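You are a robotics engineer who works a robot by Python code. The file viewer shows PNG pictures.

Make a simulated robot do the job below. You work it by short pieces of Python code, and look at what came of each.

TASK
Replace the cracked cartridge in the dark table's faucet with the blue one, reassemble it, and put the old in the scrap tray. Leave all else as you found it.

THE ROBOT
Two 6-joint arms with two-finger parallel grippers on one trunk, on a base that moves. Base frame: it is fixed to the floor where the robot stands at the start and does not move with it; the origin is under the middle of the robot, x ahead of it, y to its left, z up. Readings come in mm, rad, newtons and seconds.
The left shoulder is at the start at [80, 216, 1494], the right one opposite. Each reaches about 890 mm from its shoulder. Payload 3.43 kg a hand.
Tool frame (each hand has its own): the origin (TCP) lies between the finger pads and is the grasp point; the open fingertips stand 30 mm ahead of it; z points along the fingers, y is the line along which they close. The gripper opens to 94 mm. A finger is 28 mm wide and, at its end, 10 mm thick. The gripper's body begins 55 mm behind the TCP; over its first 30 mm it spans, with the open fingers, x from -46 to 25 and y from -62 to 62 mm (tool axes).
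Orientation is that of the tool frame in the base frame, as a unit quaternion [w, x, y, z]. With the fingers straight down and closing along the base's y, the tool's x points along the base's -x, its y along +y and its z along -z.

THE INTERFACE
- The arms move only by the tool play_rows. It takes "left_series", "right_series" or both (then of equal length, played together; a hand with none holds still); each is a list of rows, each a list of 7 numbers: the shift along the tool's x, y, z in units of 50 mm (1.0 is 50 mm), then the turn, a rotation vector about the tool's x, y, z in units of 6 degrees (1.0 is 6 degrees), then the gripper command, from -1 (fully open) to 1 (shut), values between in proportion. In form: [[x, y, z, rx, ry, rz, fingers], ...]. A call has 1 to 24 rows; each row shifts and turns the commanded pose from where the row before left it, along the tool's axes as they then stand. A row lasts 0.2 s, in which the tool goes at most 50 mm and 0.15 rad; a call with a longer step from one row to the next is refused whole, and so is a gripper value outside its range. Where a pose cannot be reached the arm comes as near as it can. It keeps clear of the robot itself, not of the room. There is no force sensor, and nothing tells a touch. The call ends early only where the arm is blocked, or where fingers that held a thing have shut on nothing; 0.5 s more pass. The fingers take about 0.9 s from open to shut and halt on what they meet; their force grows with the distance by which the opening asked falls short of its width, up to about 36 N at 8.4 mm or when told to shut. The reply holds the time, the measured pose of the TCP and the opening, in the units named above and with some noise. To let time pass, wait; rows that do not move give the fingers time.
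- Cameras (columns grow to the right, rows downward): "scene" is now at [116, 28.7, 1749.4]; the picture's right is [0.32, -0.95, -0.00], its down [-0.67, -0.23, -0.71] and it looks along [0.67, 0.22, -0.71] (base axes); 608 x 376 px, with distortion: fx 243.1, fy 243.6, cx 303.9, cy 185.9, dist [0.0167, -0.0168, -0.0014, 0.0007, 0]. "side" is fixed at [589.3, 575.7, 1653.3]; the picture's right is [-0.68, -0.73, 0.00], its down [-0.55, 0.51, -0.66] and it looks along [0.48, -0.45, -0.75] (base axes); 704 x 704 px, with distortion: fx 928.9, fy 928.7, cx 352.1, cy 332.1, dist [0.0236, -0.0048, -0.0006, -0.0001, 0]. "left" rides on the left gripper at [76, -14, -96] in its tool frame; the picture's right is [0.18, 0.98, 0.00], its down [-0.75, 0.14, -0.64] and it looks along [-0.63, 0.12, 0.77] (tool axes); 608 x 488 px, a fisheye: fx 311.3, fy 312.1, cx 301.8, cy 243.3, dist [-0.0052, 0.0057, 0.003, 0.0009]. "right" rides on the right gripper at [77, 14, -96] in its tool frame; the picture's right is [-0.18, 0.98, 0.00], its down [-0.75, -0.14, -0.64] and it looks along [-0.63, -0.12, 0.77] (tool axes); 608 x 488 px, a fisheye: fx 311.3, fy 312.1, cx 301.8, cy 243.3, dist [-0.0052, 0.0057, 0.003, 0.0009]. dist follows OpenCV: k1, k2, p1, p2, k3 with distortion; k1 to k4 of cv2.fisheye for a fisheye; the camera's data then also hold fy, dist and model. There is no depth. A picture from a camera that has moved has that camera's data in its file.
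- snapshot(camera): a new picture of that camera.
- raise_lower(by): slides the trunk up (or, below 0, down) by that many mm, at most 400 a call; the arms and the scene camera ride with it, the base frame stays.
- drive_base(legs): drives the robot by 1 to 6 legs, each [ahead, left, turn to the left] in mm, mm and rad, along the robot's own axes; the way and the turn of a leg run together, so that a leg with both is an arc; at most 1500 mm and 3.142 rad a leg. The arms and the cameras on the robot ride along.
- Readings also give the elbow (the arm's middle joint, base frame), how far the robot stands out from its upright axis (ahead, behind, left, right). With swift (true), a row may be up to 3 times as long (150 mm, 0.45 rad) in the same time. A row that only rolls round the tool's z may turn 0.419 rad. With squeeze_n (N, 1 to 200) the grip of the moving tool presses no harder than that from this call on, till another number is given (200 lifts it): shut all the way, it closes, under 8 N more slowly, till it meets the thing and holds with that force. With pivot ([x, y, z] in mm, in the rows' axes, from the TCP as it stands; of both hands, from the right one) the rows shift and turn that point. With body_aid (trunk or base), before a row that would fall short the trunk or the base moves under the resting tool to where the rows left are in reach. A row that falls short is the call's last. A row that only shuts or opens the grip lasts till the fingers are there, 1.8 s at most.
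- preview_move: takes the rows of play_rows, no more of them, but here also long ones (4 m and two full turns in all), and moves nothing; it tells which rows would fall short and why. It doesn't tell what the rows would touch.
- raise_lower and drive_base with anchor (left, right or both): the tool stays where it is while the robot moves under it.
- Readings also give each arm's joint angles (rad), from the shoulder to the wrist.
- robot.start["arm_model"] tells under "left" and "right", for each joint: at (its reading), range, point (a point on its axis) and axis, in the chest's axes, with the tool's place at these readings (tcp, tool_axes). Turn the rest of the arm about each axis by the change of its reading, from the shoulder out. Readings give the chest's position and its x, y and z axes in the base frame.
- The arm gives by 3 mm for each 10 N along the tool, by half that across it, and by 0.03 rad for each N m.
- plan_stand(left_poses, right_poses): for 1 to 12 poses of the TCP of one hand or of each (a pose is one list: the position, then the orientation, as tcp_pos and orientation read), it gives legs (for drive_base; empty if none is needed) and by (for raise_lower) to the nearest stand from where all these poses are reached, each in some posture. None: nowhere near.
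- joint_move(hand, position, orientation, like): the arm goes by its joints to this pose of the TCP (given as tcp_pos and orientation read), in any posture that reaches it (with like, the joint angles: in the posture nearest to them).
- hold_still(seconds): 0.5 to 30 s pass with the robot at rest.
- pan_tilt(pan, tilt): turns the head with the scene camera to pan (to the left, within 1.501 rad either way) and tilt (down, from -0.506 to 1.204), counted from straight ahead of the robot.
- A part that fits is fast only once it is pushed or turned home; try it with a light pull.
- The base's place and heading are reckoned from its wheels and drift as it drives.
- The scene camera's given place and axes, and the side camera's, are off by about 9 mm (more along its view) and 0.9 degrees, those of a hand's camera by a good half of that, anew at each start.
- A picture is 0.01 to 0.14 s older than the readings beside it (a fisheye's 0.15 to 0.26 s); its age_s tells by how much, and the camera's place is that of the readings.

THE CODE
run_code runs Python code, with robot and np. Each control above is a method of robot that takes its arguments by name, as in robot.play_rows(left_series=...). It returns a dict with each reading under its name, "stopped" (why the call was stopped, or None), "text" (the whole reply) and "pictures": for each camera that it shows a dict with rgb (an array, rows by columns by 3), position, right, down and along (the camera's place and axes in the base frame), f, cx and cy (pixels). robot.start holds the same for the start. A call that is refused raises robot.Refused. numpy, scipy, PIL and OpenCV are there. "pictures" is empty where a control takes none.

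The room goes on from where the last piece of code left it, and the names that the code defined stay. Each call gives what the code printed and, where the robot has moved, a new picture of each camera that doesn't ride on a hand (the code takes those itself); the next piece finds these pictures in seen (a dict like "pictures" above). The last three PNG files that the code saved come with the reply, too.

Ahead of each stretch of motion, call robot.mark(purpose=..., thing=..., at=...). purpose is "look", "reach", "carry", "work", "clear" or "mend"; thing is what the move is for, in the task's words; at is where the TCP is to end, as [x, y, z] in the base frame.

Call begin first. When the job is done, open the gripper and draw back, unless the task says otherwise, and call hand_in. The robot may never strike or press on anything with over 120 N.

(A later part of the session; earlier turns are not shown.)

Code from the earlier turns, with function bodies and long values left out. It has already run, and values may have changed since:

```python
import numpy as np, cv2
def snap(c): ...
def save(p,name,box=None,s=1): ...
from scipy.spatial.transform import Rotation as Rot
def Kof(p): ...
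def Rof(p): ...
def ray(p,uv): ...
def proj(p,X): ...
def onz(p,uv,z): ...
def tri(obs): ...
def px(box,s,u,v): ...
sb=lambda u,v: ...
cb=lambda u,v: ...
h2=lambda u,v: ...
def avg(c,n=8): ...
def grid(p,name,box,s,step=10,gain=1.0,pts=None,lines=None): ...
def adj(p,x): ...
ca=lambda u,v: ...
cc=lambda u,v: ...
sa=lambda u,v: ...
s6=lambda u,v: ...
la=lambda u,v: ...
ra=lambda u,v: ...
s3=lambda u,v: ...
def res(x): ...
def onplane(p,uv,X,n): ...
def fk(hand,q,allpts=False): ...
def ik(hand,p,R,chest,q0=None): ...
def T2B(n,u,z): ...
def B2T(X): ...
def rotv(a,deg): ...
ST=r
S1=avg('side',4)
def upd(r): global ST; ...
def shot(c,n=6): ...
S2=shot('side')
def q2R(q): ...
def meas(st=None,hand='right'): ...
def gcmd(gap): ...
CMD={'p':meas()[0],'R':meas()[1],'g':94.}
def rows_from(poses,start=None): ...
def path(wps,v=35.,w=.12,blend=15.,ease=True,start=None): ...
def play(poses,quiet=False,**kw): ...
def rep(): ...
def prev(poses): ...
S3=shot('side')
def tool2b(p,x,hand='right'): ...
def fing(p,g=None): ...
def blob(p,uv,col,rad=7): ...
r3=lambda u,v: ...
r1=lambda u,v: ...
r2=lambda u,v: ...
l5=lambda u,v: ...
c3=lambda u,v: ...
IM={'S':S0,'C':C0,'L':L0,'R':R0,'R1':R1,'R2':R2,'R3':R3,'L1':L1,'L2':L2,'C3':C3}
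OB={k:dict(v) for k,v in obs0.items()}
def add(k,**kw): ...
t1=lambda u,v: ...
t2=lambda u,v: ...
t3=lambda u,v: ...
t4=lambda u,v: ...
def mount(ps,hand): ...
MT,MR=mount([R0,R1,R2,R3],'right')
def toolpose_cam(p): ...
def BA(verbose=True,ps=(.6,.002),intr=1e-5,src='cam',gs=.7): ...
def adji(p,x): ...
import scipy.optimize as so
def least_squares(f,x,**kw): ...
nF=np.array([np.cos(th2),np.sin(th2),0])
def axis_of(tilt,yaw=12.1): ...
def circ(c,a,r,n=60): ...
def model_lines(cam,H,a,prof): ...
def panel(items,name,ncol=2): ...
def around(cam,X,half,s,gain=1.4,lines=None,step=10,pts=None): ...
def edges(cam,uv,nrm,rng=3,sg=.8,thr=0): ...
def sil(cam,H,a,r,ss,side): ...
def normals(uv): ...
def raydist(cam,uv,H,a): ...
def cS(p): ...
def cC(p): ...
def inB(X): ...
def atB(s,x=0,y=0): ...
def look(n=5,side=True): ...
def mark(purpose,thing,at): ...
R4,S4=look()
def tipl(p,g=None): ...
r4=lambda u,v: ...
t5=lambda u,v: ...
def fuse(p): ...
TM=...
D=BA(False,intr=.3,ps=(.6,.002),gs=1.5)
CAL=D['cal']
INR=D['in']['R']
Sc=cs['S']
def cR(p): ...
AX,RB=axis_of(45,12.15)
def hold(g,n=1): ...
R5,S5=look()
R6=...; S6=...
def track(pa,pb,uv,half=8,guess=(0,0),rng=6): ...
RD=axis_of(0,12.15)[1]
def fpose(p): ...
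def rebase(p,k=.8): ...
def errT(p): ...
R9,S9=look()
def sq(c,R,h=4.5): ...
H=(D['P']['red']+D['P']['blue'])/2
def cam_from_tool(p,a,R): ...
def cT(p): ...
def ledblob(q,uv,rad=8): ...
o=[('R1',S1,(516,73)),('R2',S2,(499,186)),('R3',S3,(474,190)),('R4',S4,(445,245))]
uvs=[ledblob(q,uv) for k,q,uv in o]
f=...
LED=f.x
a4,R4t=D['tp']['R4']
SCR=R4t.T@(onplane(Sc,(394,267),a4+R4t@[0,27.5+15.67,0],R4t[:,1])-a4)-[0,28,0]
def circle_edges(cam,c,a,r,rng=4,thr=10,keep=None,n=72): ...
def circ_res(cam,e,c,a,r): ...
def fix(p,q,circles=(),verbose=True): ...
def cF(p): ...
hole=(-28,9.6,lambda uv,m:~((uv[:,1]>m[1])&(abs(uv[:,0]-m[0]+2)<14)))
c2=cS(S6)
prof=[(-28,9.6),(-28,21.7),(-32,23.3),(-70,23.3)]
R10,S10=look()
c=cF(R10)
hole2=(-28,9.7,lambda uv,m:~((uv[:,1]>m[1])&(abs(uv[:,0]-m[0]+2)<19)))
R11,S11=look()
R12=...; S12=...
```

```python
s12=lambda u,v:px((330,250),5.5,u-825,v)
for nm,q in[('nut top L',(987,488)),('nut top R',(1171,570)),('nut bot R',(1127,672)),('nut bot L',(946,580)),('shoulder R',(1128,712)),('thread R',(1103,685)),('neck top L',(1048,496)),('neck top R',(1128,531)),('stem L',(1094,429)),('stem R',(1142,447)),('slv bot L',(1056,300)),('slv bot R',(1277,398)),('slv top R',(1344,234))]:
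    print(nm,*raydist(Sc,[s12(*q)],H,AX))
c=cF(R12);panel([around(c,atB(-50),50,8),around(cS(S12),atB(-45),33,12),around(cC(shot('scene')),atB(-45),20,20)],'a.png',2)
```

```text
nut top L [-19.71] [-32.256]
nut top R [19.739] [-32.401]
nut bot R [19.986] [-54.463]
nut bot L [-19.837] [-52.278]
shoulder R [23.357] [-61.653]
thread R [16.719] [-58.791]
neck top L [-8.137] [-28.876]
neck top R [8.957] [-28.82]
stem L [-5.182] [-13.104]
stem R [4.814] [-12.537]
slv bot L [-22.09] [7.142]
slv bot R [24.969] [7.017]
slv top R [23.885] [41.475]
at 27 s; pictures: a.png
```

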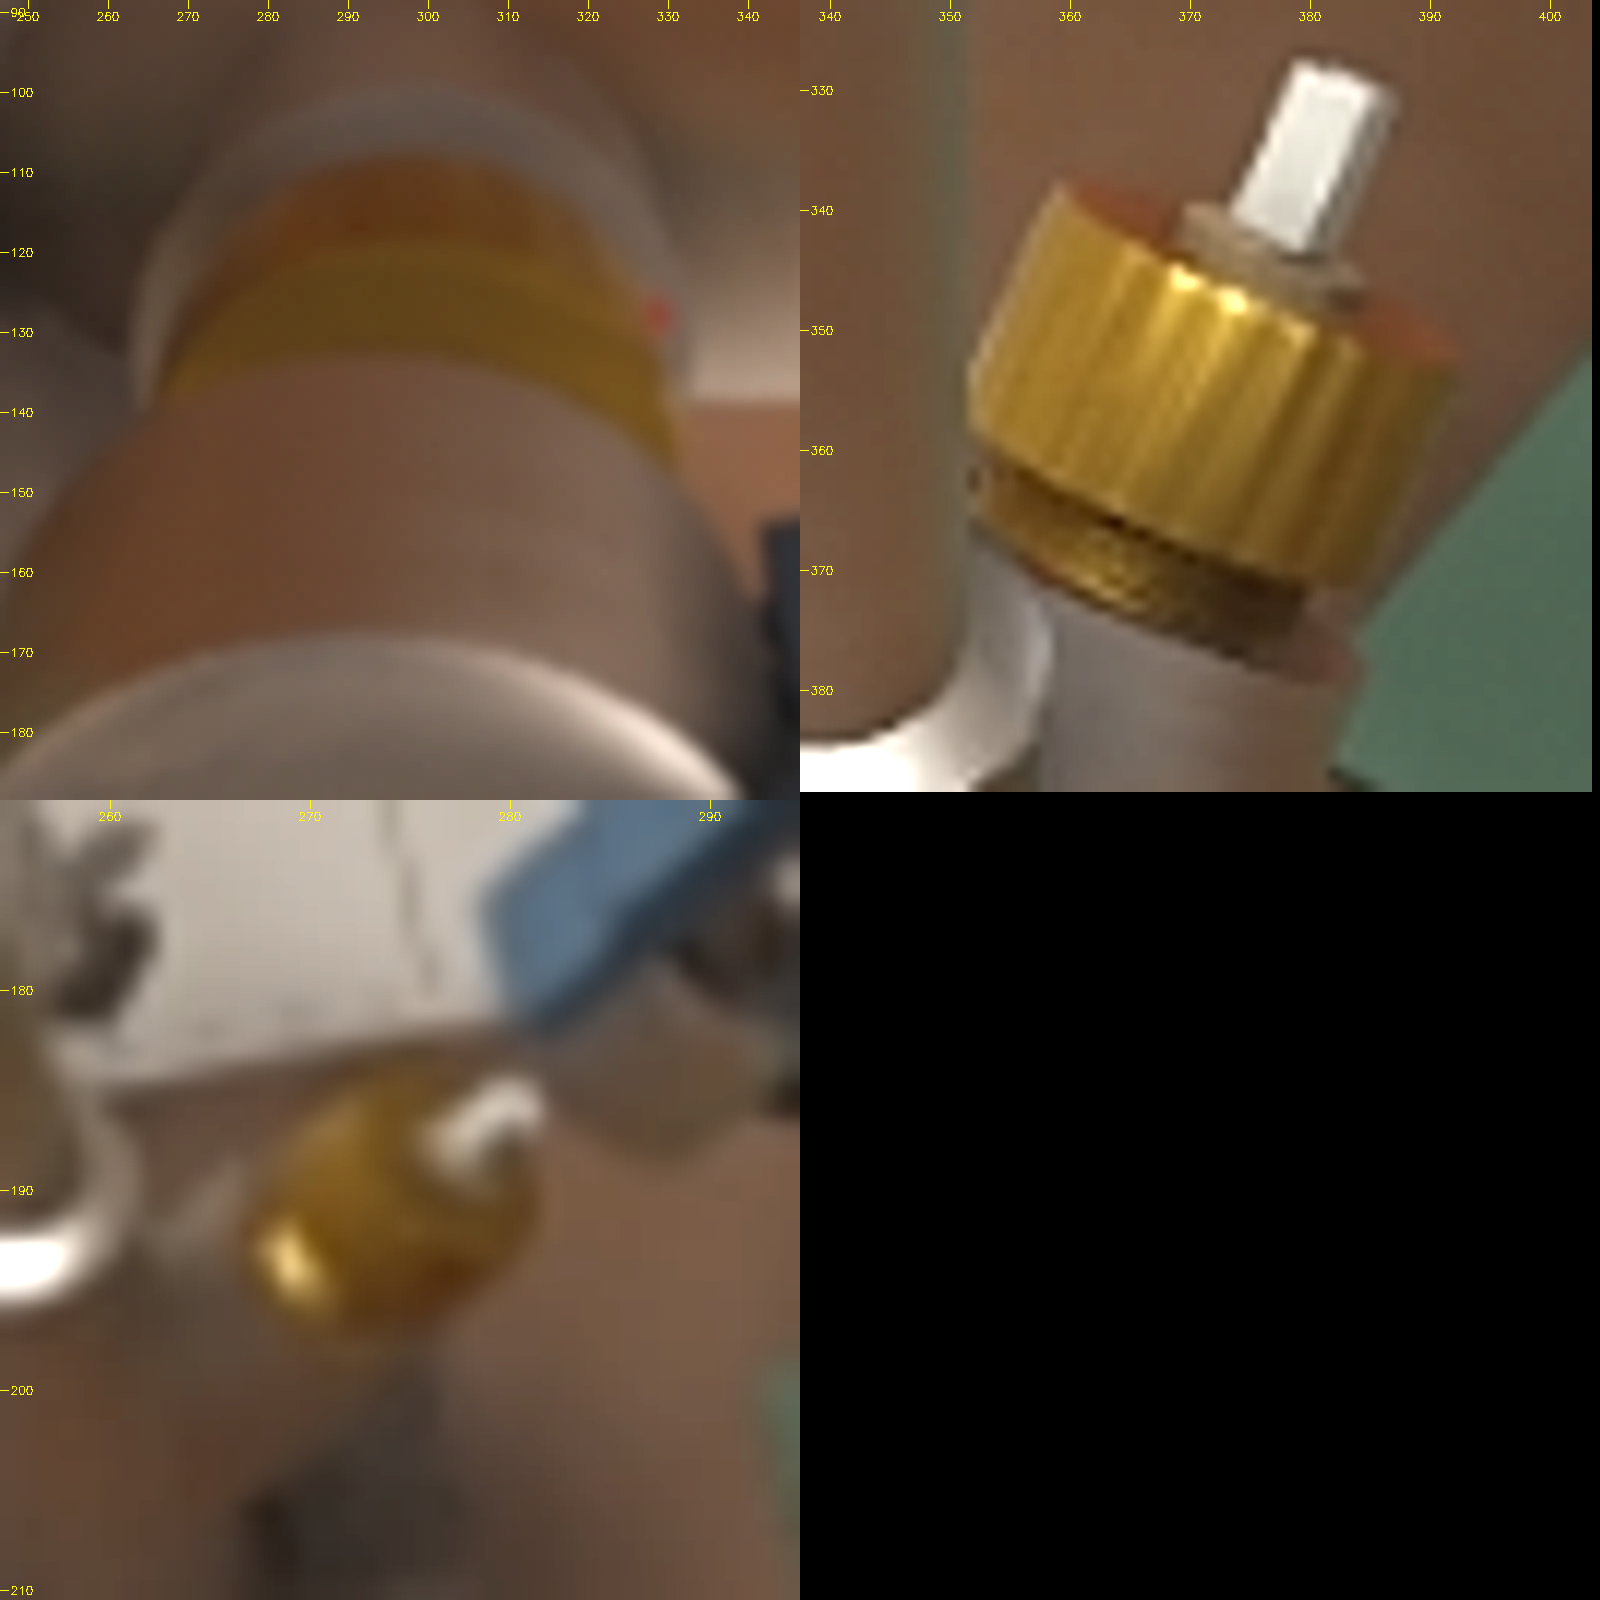

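```python
ZM=742.3
PS=T2B(-25,-282,ZM+40.5)
rebase(R12,.5)
ps=path([(T2B(-18,-215,915),rotv(nF,22)@RD,0),(PS+[0,0,50],RD,0),(PS+[0,0,10],RD,0,20),(PS+[0,0,1],RD,0,5)]);prev(ps)
mark('carry','faucet sleeve',PS)
play(ps)
R13,S13=look();print(errT(R13),B2T(fpose(R13)[0]))
```

```text
every row is in reach
t 30.1 T [ -23.959 -283.319  783.2  ] err tool [-1.037 -1.322  0.6  ] deg [-0.342 -0.036 -0.252] gap 45.3 q [0.066, 0.358, 0.0, 1.208, 0.005, -1.564, -0.086] chest [471.0, 19.8, 1353.1]
 cmd [  14.401 -228.766   49.737] cam [  13.707 -229.019   49.412] [-0.223 -0.073 -0.219] tcp [  13.364 -230.125   50.247] [-0.342 -0.036 -0.252]
[ 0.866 -0.635 -0.504] [ -24.133 -282.634  783.296]
at 30 s; pictures: scene, side
```

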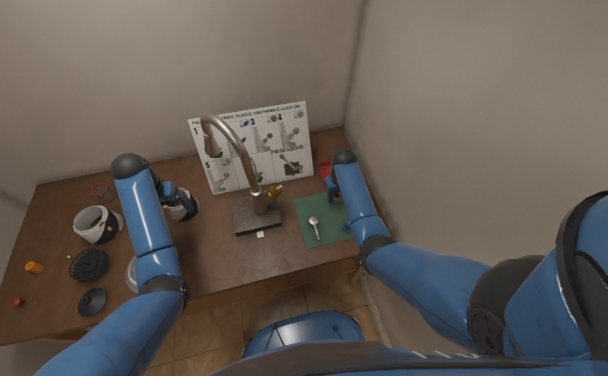

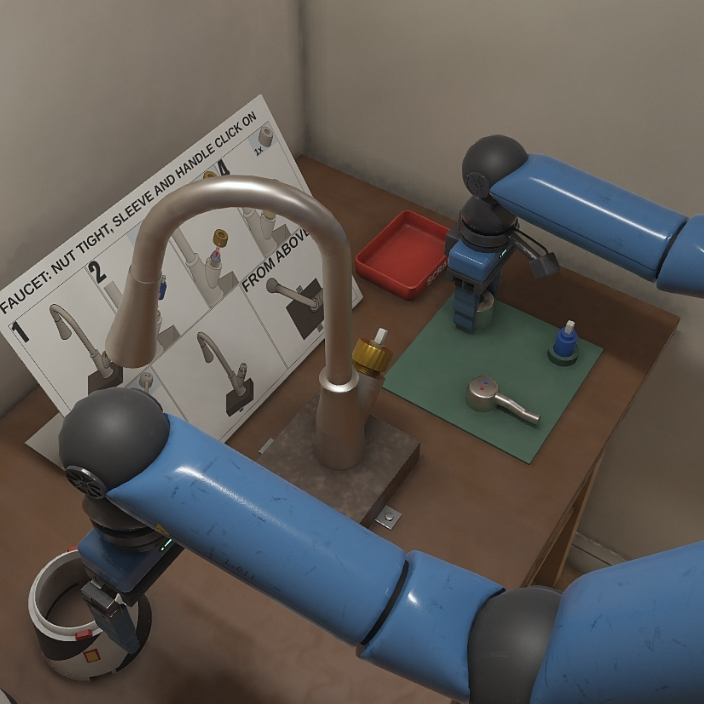

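```python
PS=CMD['p']-[0,0,1.0]
play([(PS,RD,0),(PS,RD,60)])
R14,S14=look();SLV_REF=dict(p=PS.copy(),img=R14,true=fpose(R14))
def held(p,z,r,keep=None,rng=4,x0=(0,0),thr=10,freez=False):
    cam=cT(p);x=np.array([x0[0],x0[1],0.]);e3=np.array([0,0,1.])
    g=lambda x:(np.array([x[0],x[1],z+x[2]*freez]),e3,r+x[2]*(not freez))
    for rg in(rng,2.5):
        e=circle_edges(cam,*g(x),rg,thr,keep)
        f=so.least_squares(lambda x:circ_res(cam,e,*g(x))/.25,x,loss='cauchy');x=f.x
    return x,len(e),np.sqrt(np.median(f.fun**2)).round(2)
for p in(R12,R13,R14):print(held(p,6,9.7))
def RBr(deg): return RB@rotv([0,0,1],deg)
rebase(R14,.5)
ps=path([(CMD['p']+[0,0,40],RD,60,25),(T2B(-18,-215,900),rotv(nF,22)@RD@rotv([0,0,1],75),57),(atB(45),RBr(145),54),(atB(15),RBr(155),54,20)],w=.145);print(len(ps));prev(ps)
panel([grid(p,None,(190,40,420,310),3.5,10,1.4) for p in(R13,R14)],'a.png')
```

```text
t 31.0 T [ -23.932 -282.712  781.5  ] err tool [-1.066 -0.715  1.3  ] deg [ 0.102  0.126 -0.252] gap 60.2 q [0.063, 0.36, 0.0, 1.201, -0.003, -1.562, -0.082] chest [471.0, 19.8, 1353.1]
 cmd [  14.401 -229.473   49.03 ] cam [  13.18  -229.415   48.592] [ 0.2    0.047 -0.247] tcp [  13.335 -230.897   48.616] [ 0.102  0.126 -0.252]
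(array([-0.222, -0.182,  0.259]), 54, np.float64(0.21))
(array([-0.283, -0.2  ,  0.089]), 72, np.float64(0.1))
(array([-0.473, -0.335,  0.094]), 72, np.float64(0.12))
23
every row is in reach
at 31 s; pictures: scene, side, a.png
```

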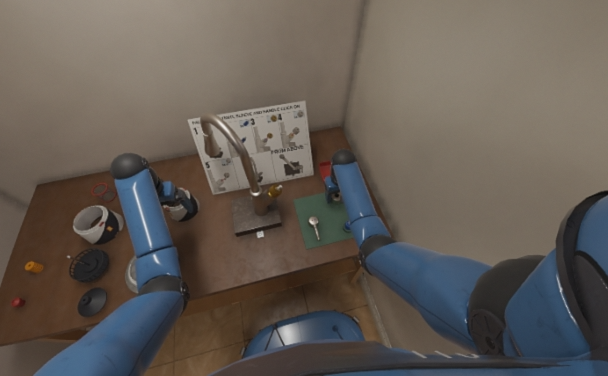

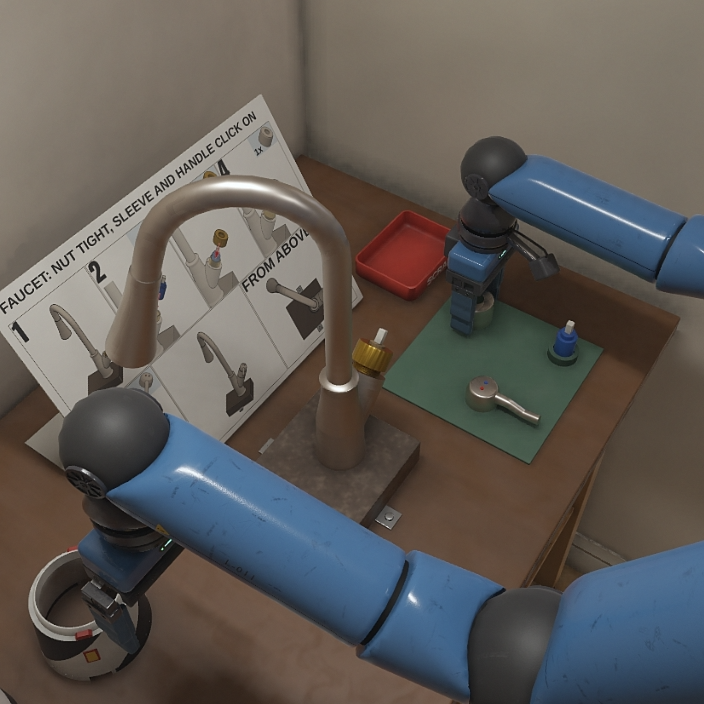

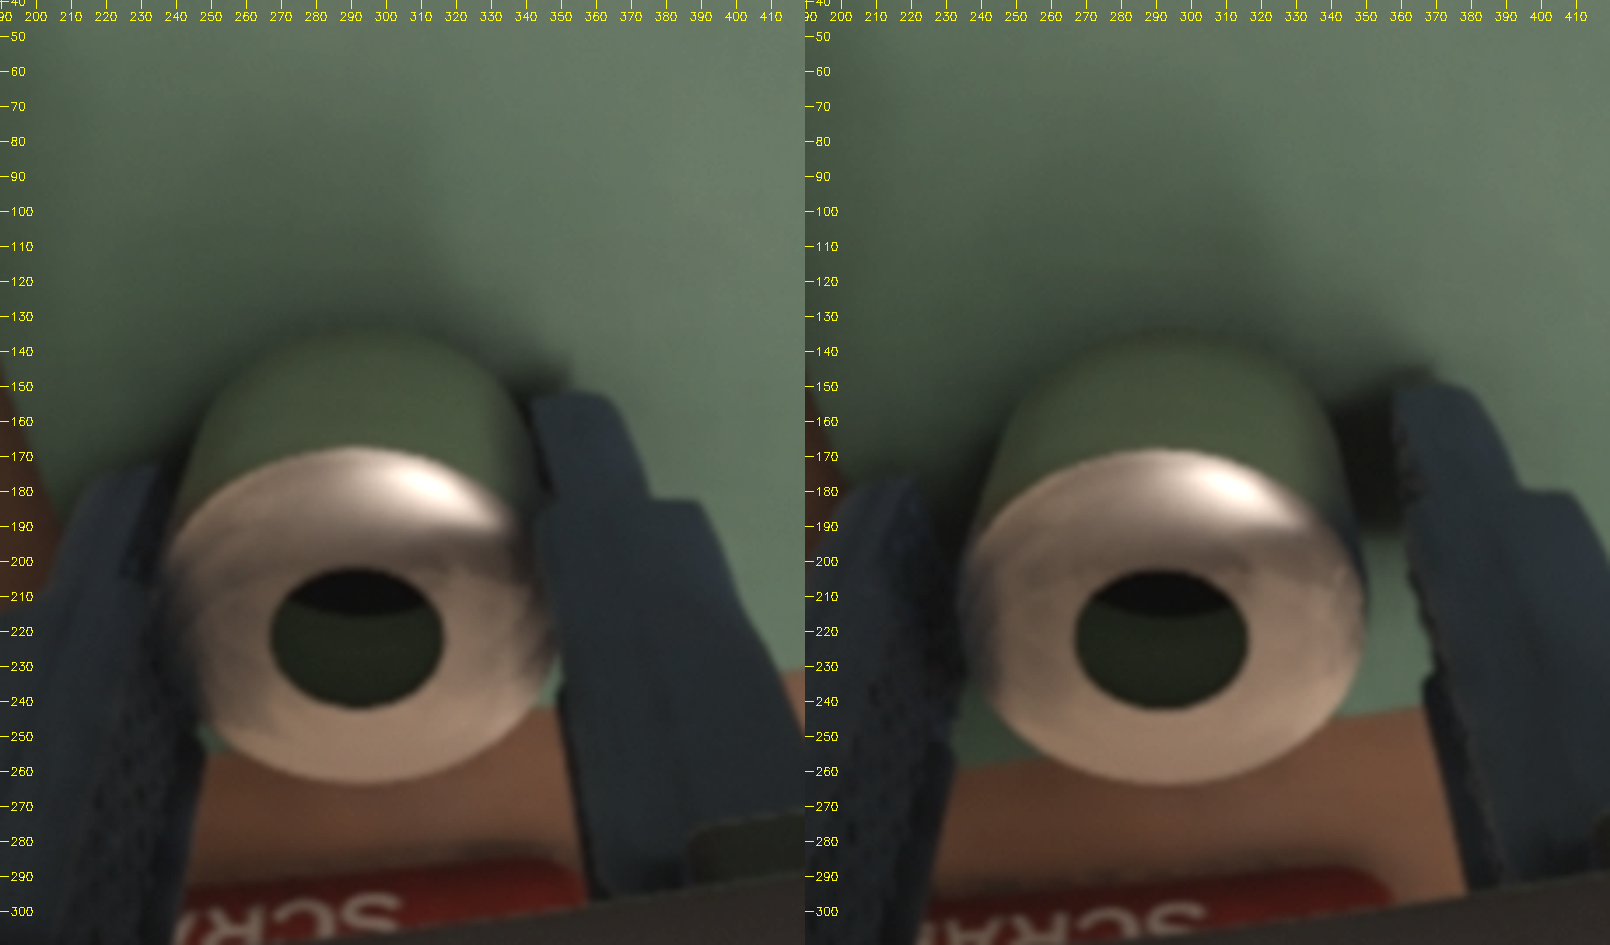

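```python
mark('reach','faucet nut',atB(-19.5))
play(ps)
R15,S15=look();print(errT(R15))
c=cR(R15);profn=[(-28.8,8.5),(-32.3,19.8),(-54.3,19.8),(-62,23.3)]
panel([around(c,atB(-35),65,6,lines=model_lines(c,H,AX,profn)),around(c,atB(-35),65,6,gain=1.8)],'a.png');grid(R15,'b.png',(0,0,608,488),2,50,1.4);
```

```text
t 36.0 T [-11.745 -96.476 922.3  ] err tool [-0.46  -0.577 -1.511] deg [ 0.117 -0.103  0.222] gap 54.5 q [-0.021, 0.389, 0.0, 1.405, 0.798, -1.726, 2.873] chest [470.9, 20.0, 1353.1]
 cmd [ 0. -0. 15.] cam [ 1.984 -0.752 16.772] [ 0.051 -0.113  0.223] tcp [ 0.661  0.329 16.511] [ 0.117 -0.103  0.222]
[-1.321 -1.311  1.011]
at 36 s; pictures: scene, side, a.png, b.png
```

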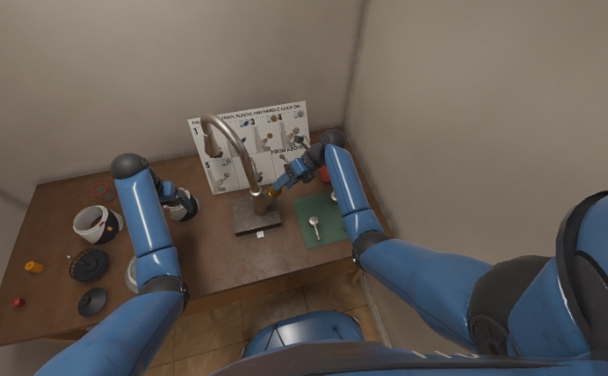

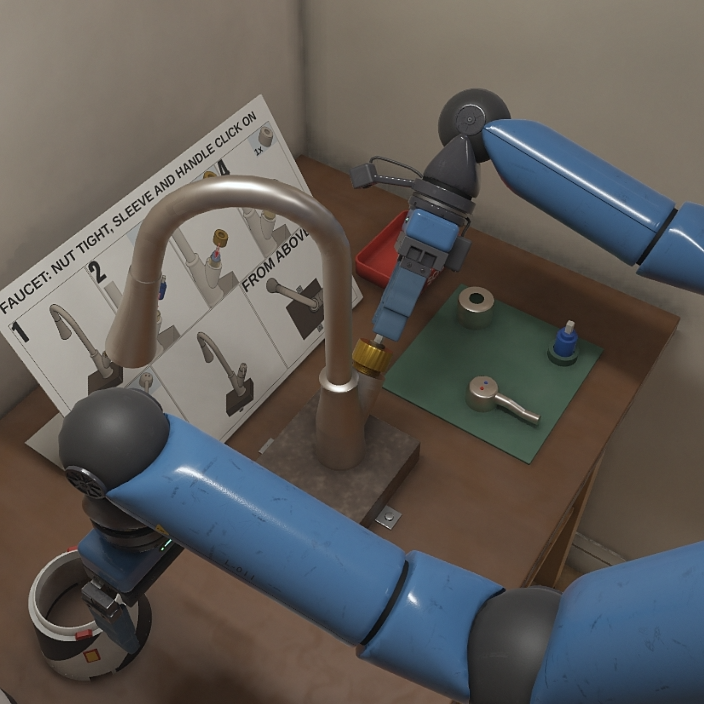

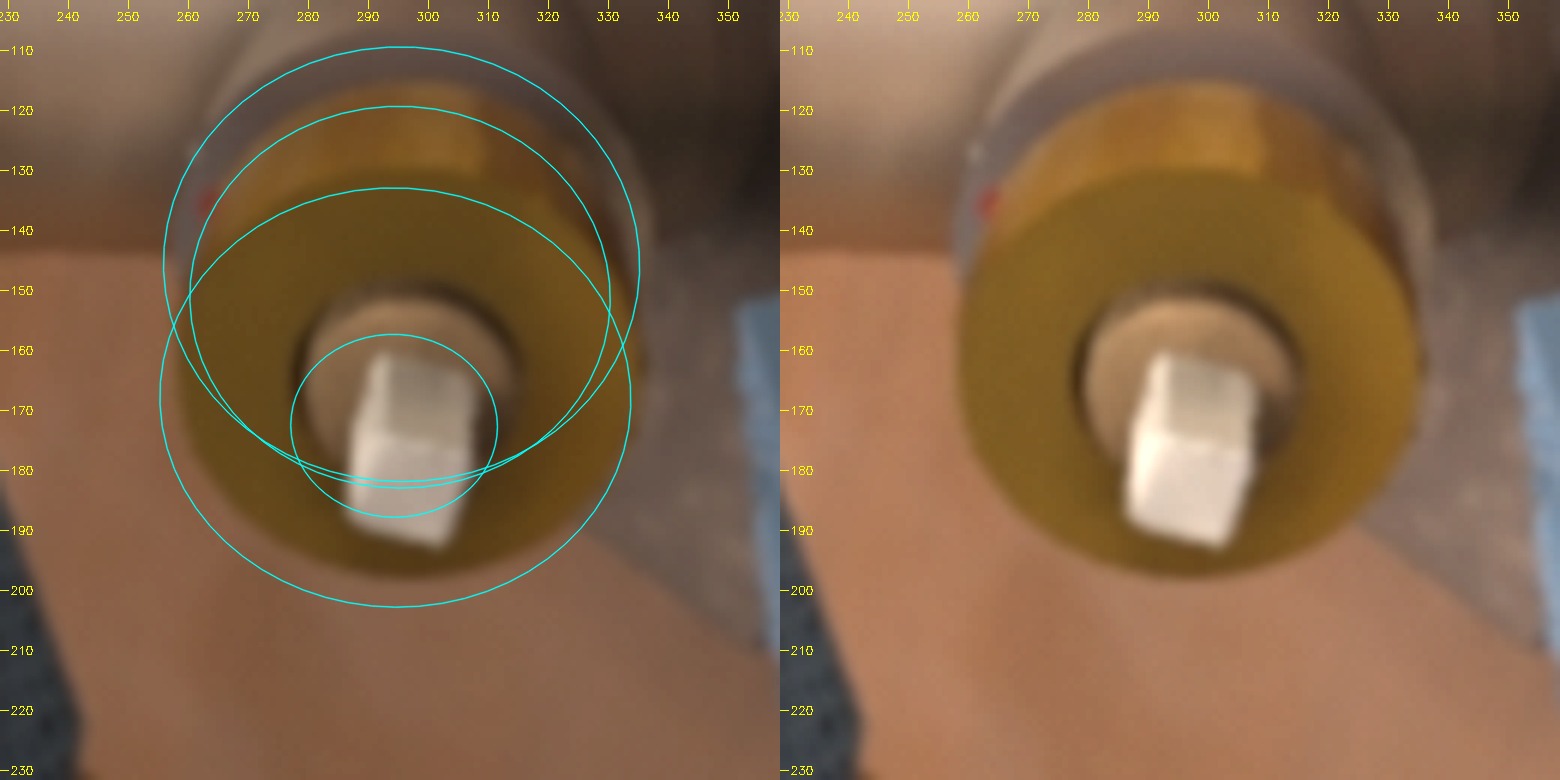

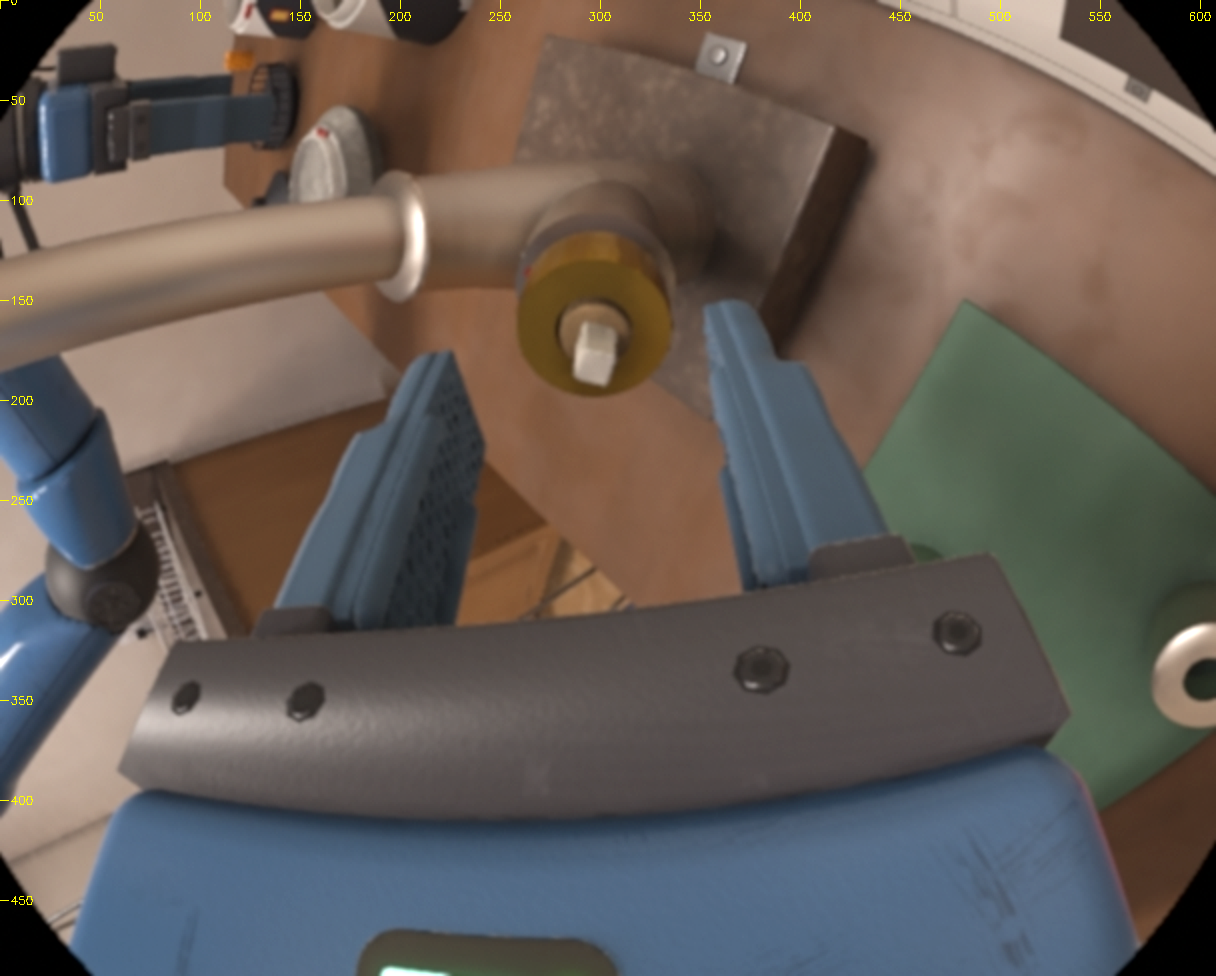

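```python
grid(R15,'a.png',(255,5,505,215),5,10,1.5);
a=grid(S15,None,(360,240,450,350),8,10,1.4);b=grid(R9,None,(160,5,345,75),4.5,10,1.5);c=grid(R9,None,(265,150,315,205),10,10,1.8)
panel([a,np.vstack([b,np.pad(c,((0,0),(0,b.shape[1]-c.shape[1]),(0,0)))])],'b.png')
```

```text
at 36 s; pictures: a.png, b.png
```

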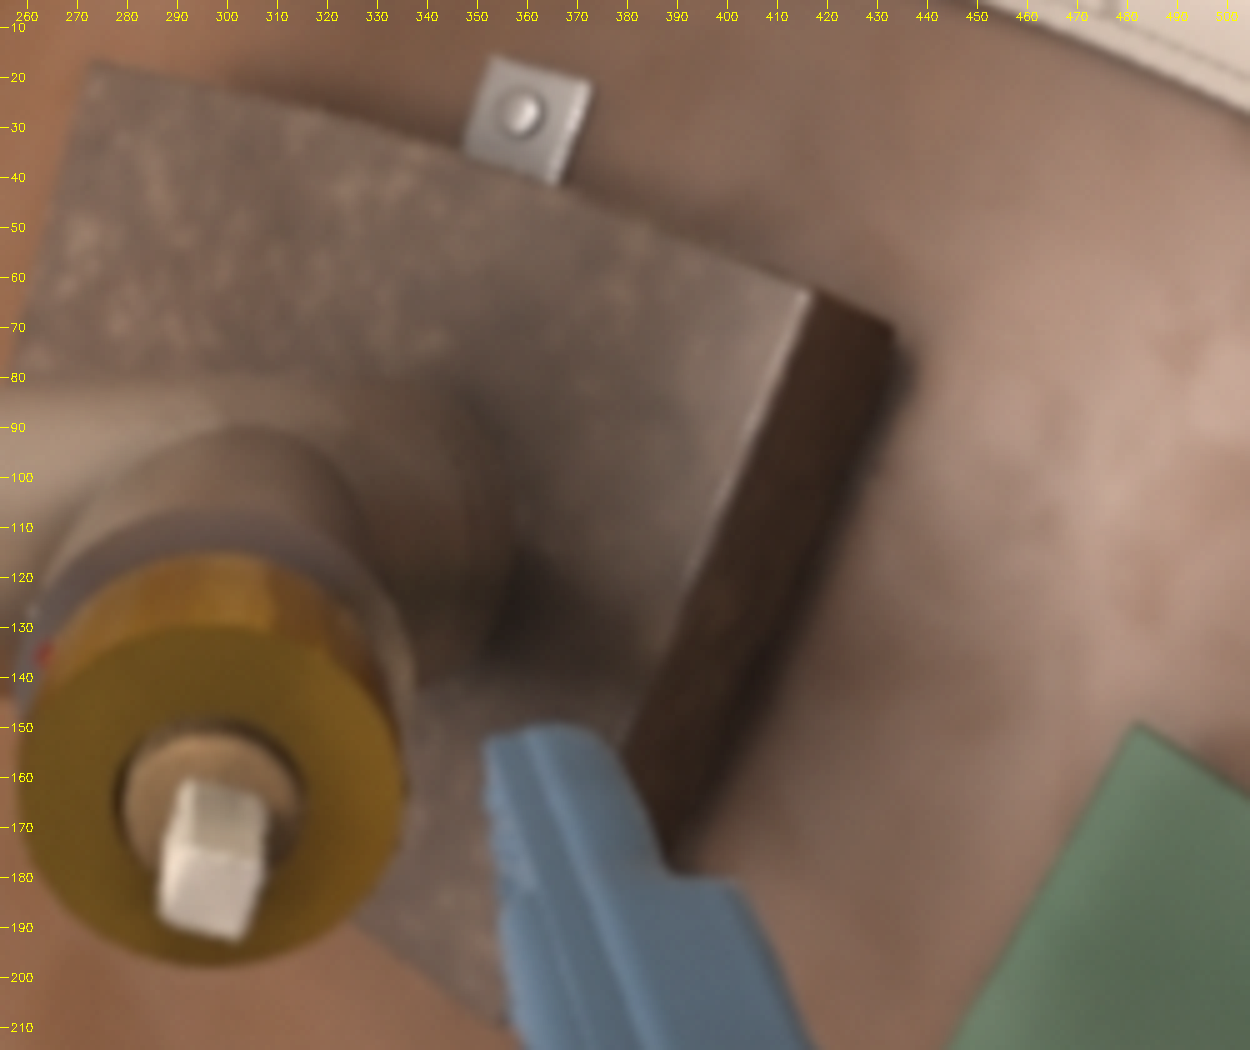

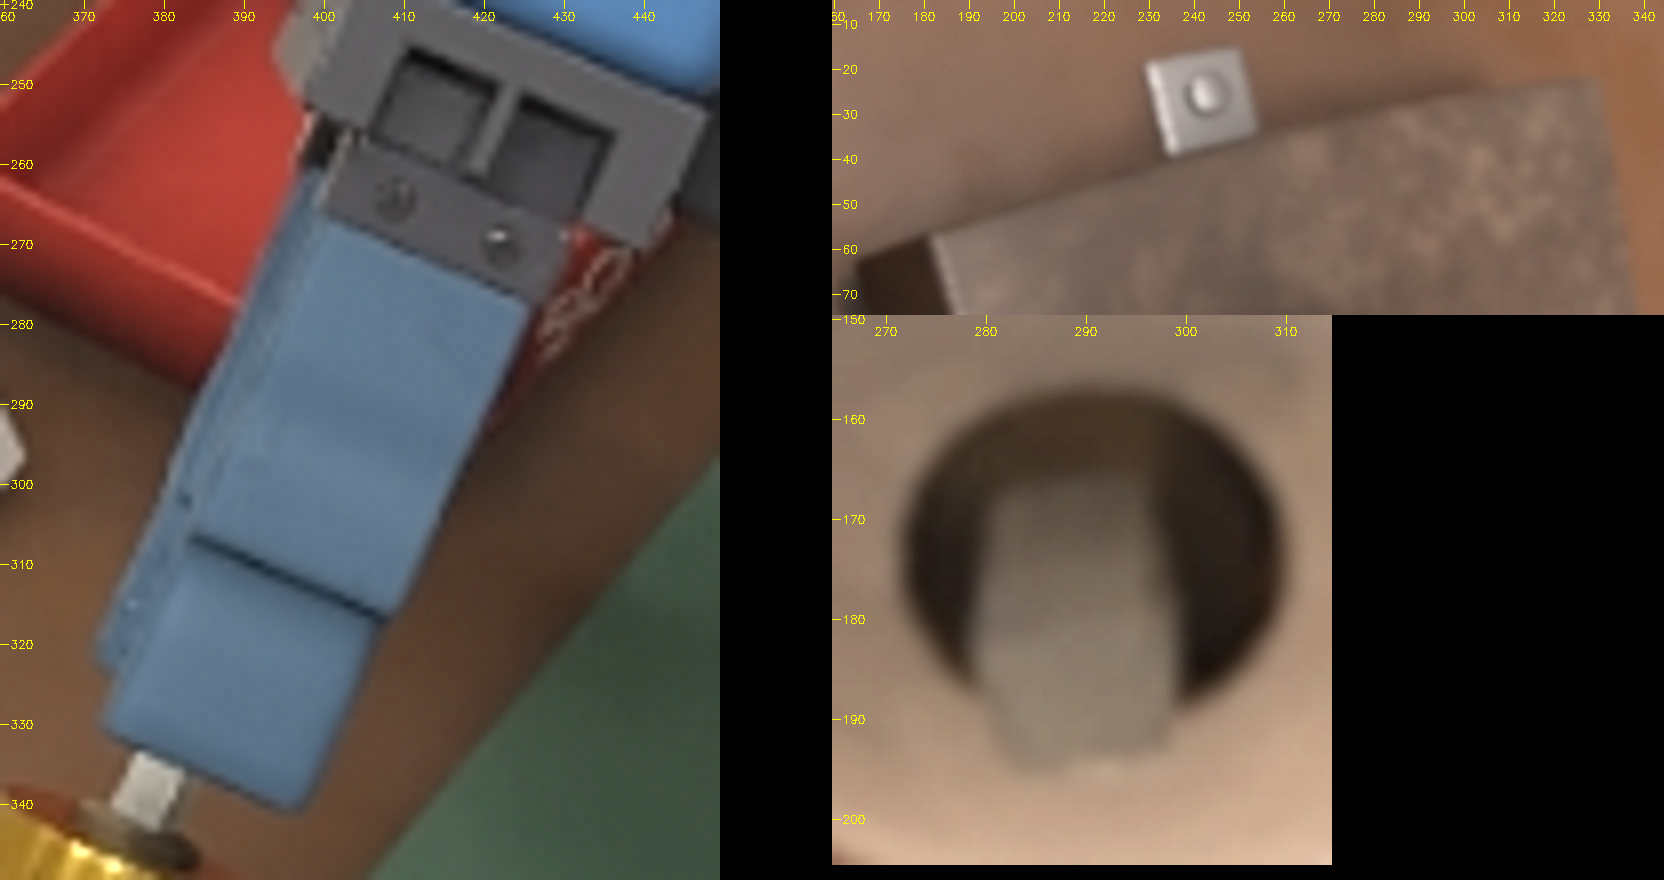

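```python
q15=lambda u,v:px((255,5),5,u,v);q9=lambda u,v:px((160,5),4.5,u-832,v);q9b=lambda u,v:px((265,150),10,u-832,v-315);s15=lambda u,v:px((360,240),8,u,v)
IM['R15']=fuse(R15);IM['R9']=fuse(R9)
add('blkBLt',R15=q15(88,59));add('blkBRt',R15=q15(818,289));add('blkBRb',R15=q15(897,324));add('matBL',R15=q15(1134,718))
add('blkFRb',R9=q9(853,260));add('blkFRt',R9=q9(928,233));add('blkFLt',R9=q9(1599,76));add('screw',R9=q9(1208,94))
add('ostem',R15=q15(209,891),R9=q9b(1082,698),S=s12(1119,437))
TM+=[('R15','R15','tip',1,1,q15(481,738)),('R15','S','scr',1,-1,s15(394,198)),('R15','S','scr',-1,-1,s15(501,244))]
D0=D
D=BA(False,intr=.3,ps=(.8,.002),gs=1.5)
for k in('R4','R9','R15'):
    a,R=D['tp'][k];print(k,'tool',inB(a),'stem in tool',R.T@(D['P']['ostem']-a),'dots in tool',R.T@((D['P']['red']+D['P']['blue'])/2-a))
print('dots',inB((D['P']['red']+D['P']['blue'])/2),'stem',inB(D['P']['ostem']),{c:np.round(proj(D['cs'][c],D['P']['ostem'])-uv,1) for c,uv in OB['ostem'].items()})
for k,s_,r_,kp in(('R15',-32.3,19.8,None),('R9',-27.5,9.7,hole[2])):
    c=D['cs'][k];x=np.zeros(3)
    for rg in(4,2.5):
        e=circle_edges(c,atB(s_,x[0],x[1]),AX,r_+x[2],rg,6,kp);f=so.least_squares(lambda x:circ_res(c,e,atB(s_,x[0],x[1]),AX,r_+x[2])/.25,x,loss='cauchy');x=f.x
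    print(k,x,len(e),np.sqrt(np.median(f.fun**2)))
```

```text
cost 86.62885981125797 256
{'S': array([ 6.091,  5.987, -1.108, -0.005,  0.01 ,  0.011]), 'C': array([-3.168, -1.247,  9.305,  0.01 , -0.015, -0.005]), 'L': array([ -3.181,   0.47 , -11.768,   0.004,   0.001,  -0.005]), 'R': array([ 4.332,  2.562,  6.405, -0.002,  0.001, -0.004])} [0.291 0.634 0.902 0.002 0.002 0.002]
in {'S': array([ 0.   , -0.003, -0.004, -0.   ]), 'C': array([ 0.001,  0.145,  0.154, -0.   ]), 'L': array([-0.001, -0.003,  0.09 , -0.001]), 'R': array([ 0.001, -0.025, -0.237,  0.001])} {54: np.float64(-1.4791981988400809), 56: np.float64(-0.4823777143086881), 61: np.float64(2.314473846824698), 94: np.float64(0.0032164027096753564)}
drift [0.649 1.959 0.   ] zt 739.434443960911 1.1982499375653188 tf [ 13.66    1.688  31.685   7.498  15.471 -46.647] yaw 12.15302216313892 0.11179682368037815
R [-0.263 -0.095 -0.131] [-0.121  0.802  0.11 ]
R1 [-1.261 -0.005 -0.005] [-0.883  2.338 -0.006]
R2 [ 0.921  0.118 -1.061] [ 2.161 -0.273 -2.39 ]
R3 [0.325 0.756 0.327] [ 0.91  -0.883 -0.184]
R4 [ 0.016 -0.539 -0.815] [-1.431  0.057 -0.892]
R15 [-0.376 -0.479  0.901] [ 1.152 -1.196  3.45 ]
R9 [0.7   0.473 0.507] [ 0.314  0.027 -0.262]
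matBR [  19.369 -325.846  741.764] [0.8 0.9 1.3]
matBL [  18.587 -116.269  741.617] [0.5 0.7 1.3]
stem [-149.617 -287.796  802.577] [1.4 1.9 2.2]
cardBR [ 114.645 -228.587  743.648] [1.8 1.2 2.5]
red [-10.72  -81.119 913.13 ] [0.4 0.6 0.8]
blue [-10.852 -88.502 906.054] [0.4 0.6 0.9]
R4 tool [-0.693 -2.008  7.952] stem in tool [-0.545  1.55  22.201] dots in tool [0.401 1.625 8.667]
R9 tool [-1.082  1.295 19.64 ] stem in tool [-0.415 -1.842 33.89 ] dots in tool [ 0.647 -1.711 20.366]
R15 tool [ 1.791  0.15  17.553] stem in tool [ 2.62   2.027 31.793] dots in tool [ 1.737  1.455 18.267]
dots [-0.329 -0.41  -0.722] stem [ -1.319  -0.536 -14.253] {'R15': array([0.1, 0.5]), 'R9': array([0.1, 0.2]), 'S': array([-1. ,  0.4])}
R15 [-1.517 -0.185 -0.355] 67 0.2501477325679531
R9 [-0.857 -0.377 -0.045] 52 0.08775478677674628
at 36 s; pictures: none, as the robot has not moved
```

```python
H=atB(-.72,-1.15,-.35)
CAL=D['cal'];INR=D['in']['R'];cs=D['cs'];Sc=cs['S']
f=so.least_squares(lambda x:np.concatenate([proj(Sc,D['tp'][k][0]+D['tp'][k][1]@x)-uv for (k,_,_),uv in zip(o,uvs)]),[25,0,-80]);LED=f.x;print(LED,f.fun)
a4,R4t=D['tp']['R4']
SCR=R4t.T@(onplane(Sc,(394,267),a4+R4t@[0,27.75+15.47,0],R4t[:,1])-a4)-[0,28,0];print(SCR)
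CMD['p']=D['tp']['R15'][0].copy();print(inB(CMD['p']))
play(path([(atB(-19.5),RBr(155),54,14)]))
R16,S16=look();fix(R16,S16,[(-32.3,19.5)])
c=cF(R16);panel([around(c,atB(-35),100,4,lines=model_lines(c,H,AX,profn)),around(cS(S16),atB(-40),50,8)],'a.png')
```

```text
[ 24.896  -2.529 -87.473] [ 0.531 -0.382 -0.925  0.313 -0.12   0.39   0.383 -0.18 ]
[ -0.625  15.22  -47.13 ]
[ 2.941  0.5   18.273]
t 37.4 T [ -8.812 -71.132 893.6  ] err tool [0.359 2.043 1.479] deg [-0.013 -0.08   0.073] gap 54.5 q [-0.073, 0.398, 0.0, 1.306, 0.785, -1.625, 2.841] chest [470.8, 19.8, 1353.1]
 cmd [ -0.   -0.  -19.5] cam [  0.585  -1.711 -19.96 ] [ 0.106 -0.047  0.065] tcp [ -1.189  -1.7   -20.979] [-0.013 -0.08   0.073]
fix [ -1.227  -1.618 -21.799] rot [  0.059   0.031 155.069] read [ -0.302  -1.705 -20.469] dr [0.744] side res [] n [39, 1, 0] rms 0.51
at 37 s; pictures: scene, side, a.png
```

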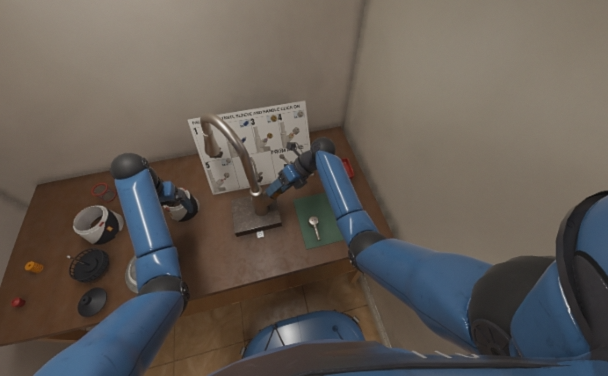

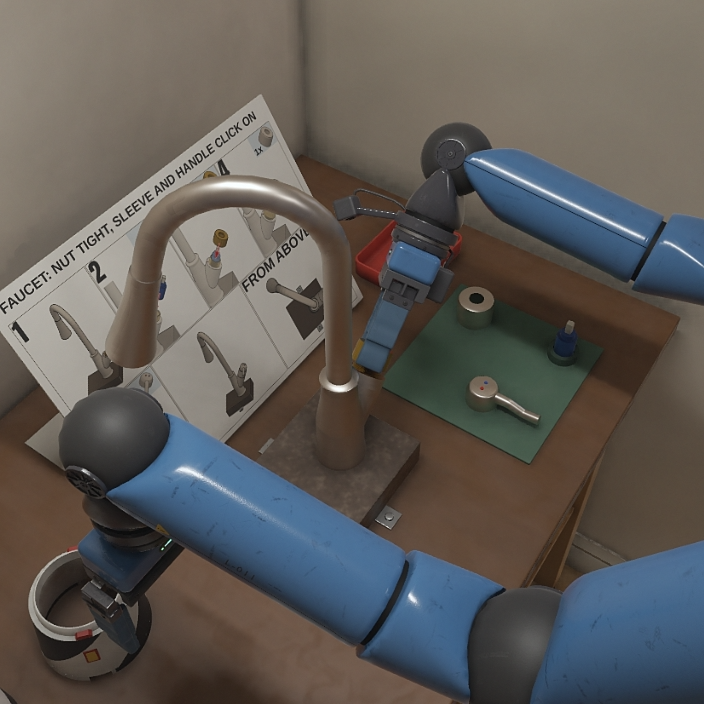

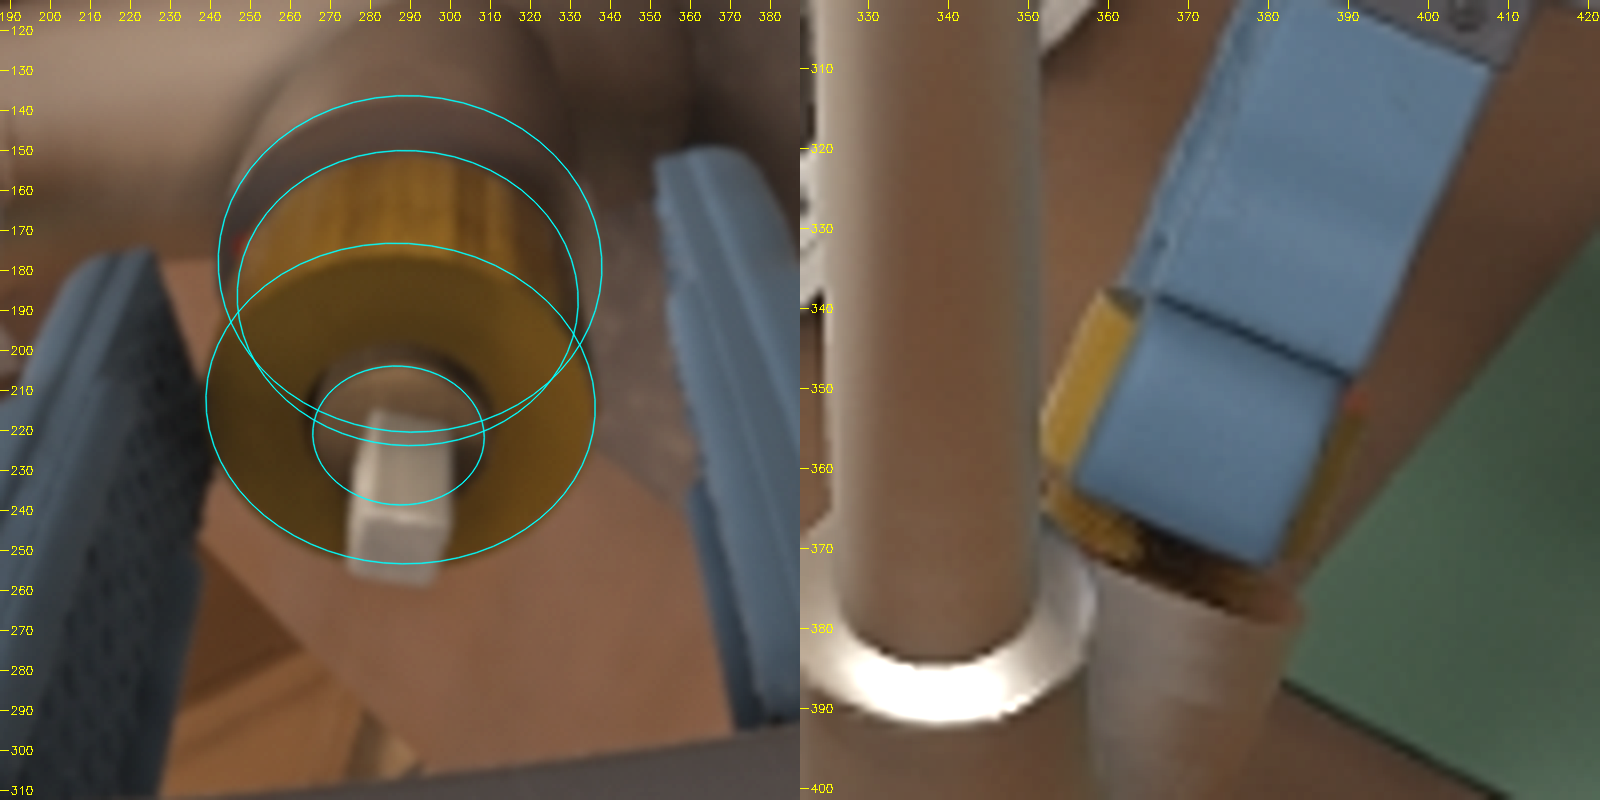

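```python
def fixp(p,hp=(),sp=(),verbose=True,sr=.9):
    """hp: (world point, uv in hand cam); sp: (tool point, uv in side cam)"""
    a0,R0_=fpose(p);pose=lambda x:(a0+x[:3],Rot.from_rotvec(x[3:6]).as_matrix()@R0_)
    def res(x):
        a,R=pose(x);cam=cam_from_tool(p,a,R);r=list(x[:3]/sr)+list(x[3:]/.002)
        for X,uv in hp:r+=list((proj(cam,X)-uv)/.5)
        for X,uv in sp:r+=list((proj(Sc,a+R@X)-uv)/.35)
        return np.array(r)
    f=so.least_squares(res,np.zeros(6),method='lm');a,R=pose(f.x);p['fix']=(a,R)
    if verbose:print('fixp',inB(a),'read',inB(a0),f.fun[6:].round(1))
    return a,R
u0,v0=np.round(proj(cF(R16),atB(-35))).astype(int)-100
uvst=px((u0,v0),4,394,551);print(uvst)
uv15=(np.array(s15(394,198))+s15(501,244))/2
a15,R15t=D['tp']['R15'];X15=R15t.T@(onplane(Sc,uv15,a15+R15t@[0,-42,0],R15t[:,1])-a15)
a,R=fpose(R16);d,sc=track(S15,S16,uv15,10,proj(Sc,a+R@X15)-uv15);print(d,sc,X15)
fixp(R16,[(D['P']['ostem'],uvst)],[(X15,uv15+d)])
print(held(R16,11.5,19.6,thr=5,x0=(0,-2)))
```

```text
(np.float64(286.125), np.float64(250.375))
[-17.75  32.5 ] 0.958454966545105 [  0.375 -42.    -46.101]
fixp [ -2.684  -1.34  -21.057] read [ -0.302  -1.705 -20.469] [-0.3 -3.  -4.7  1.9]
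(array([-2.088, -2.422,  0.262]), 60, np.float64(0.36))
at 37 s; pictures: none, as the robot has not moved
```

```python
panel([grid(R15,None,(275,150,320,200),12,10,1.3),grid(R16,None,(265,212,310,262),12,10,1.6),grid(R9,None,(267,150,312,200),12,10,2),grid(R10,None,(265,208,310,258),12,10,2),grid(R11,None,(267,208,312,258),12,10,2),grid(S12,None,(366,322,393,352),20,10,1.0)],'a.png',3)
grid(R16,'b.png',(235,5,535,225),4.5,10,1.5);
```

```text
at 37 s; pictures: a.png, b.png
```

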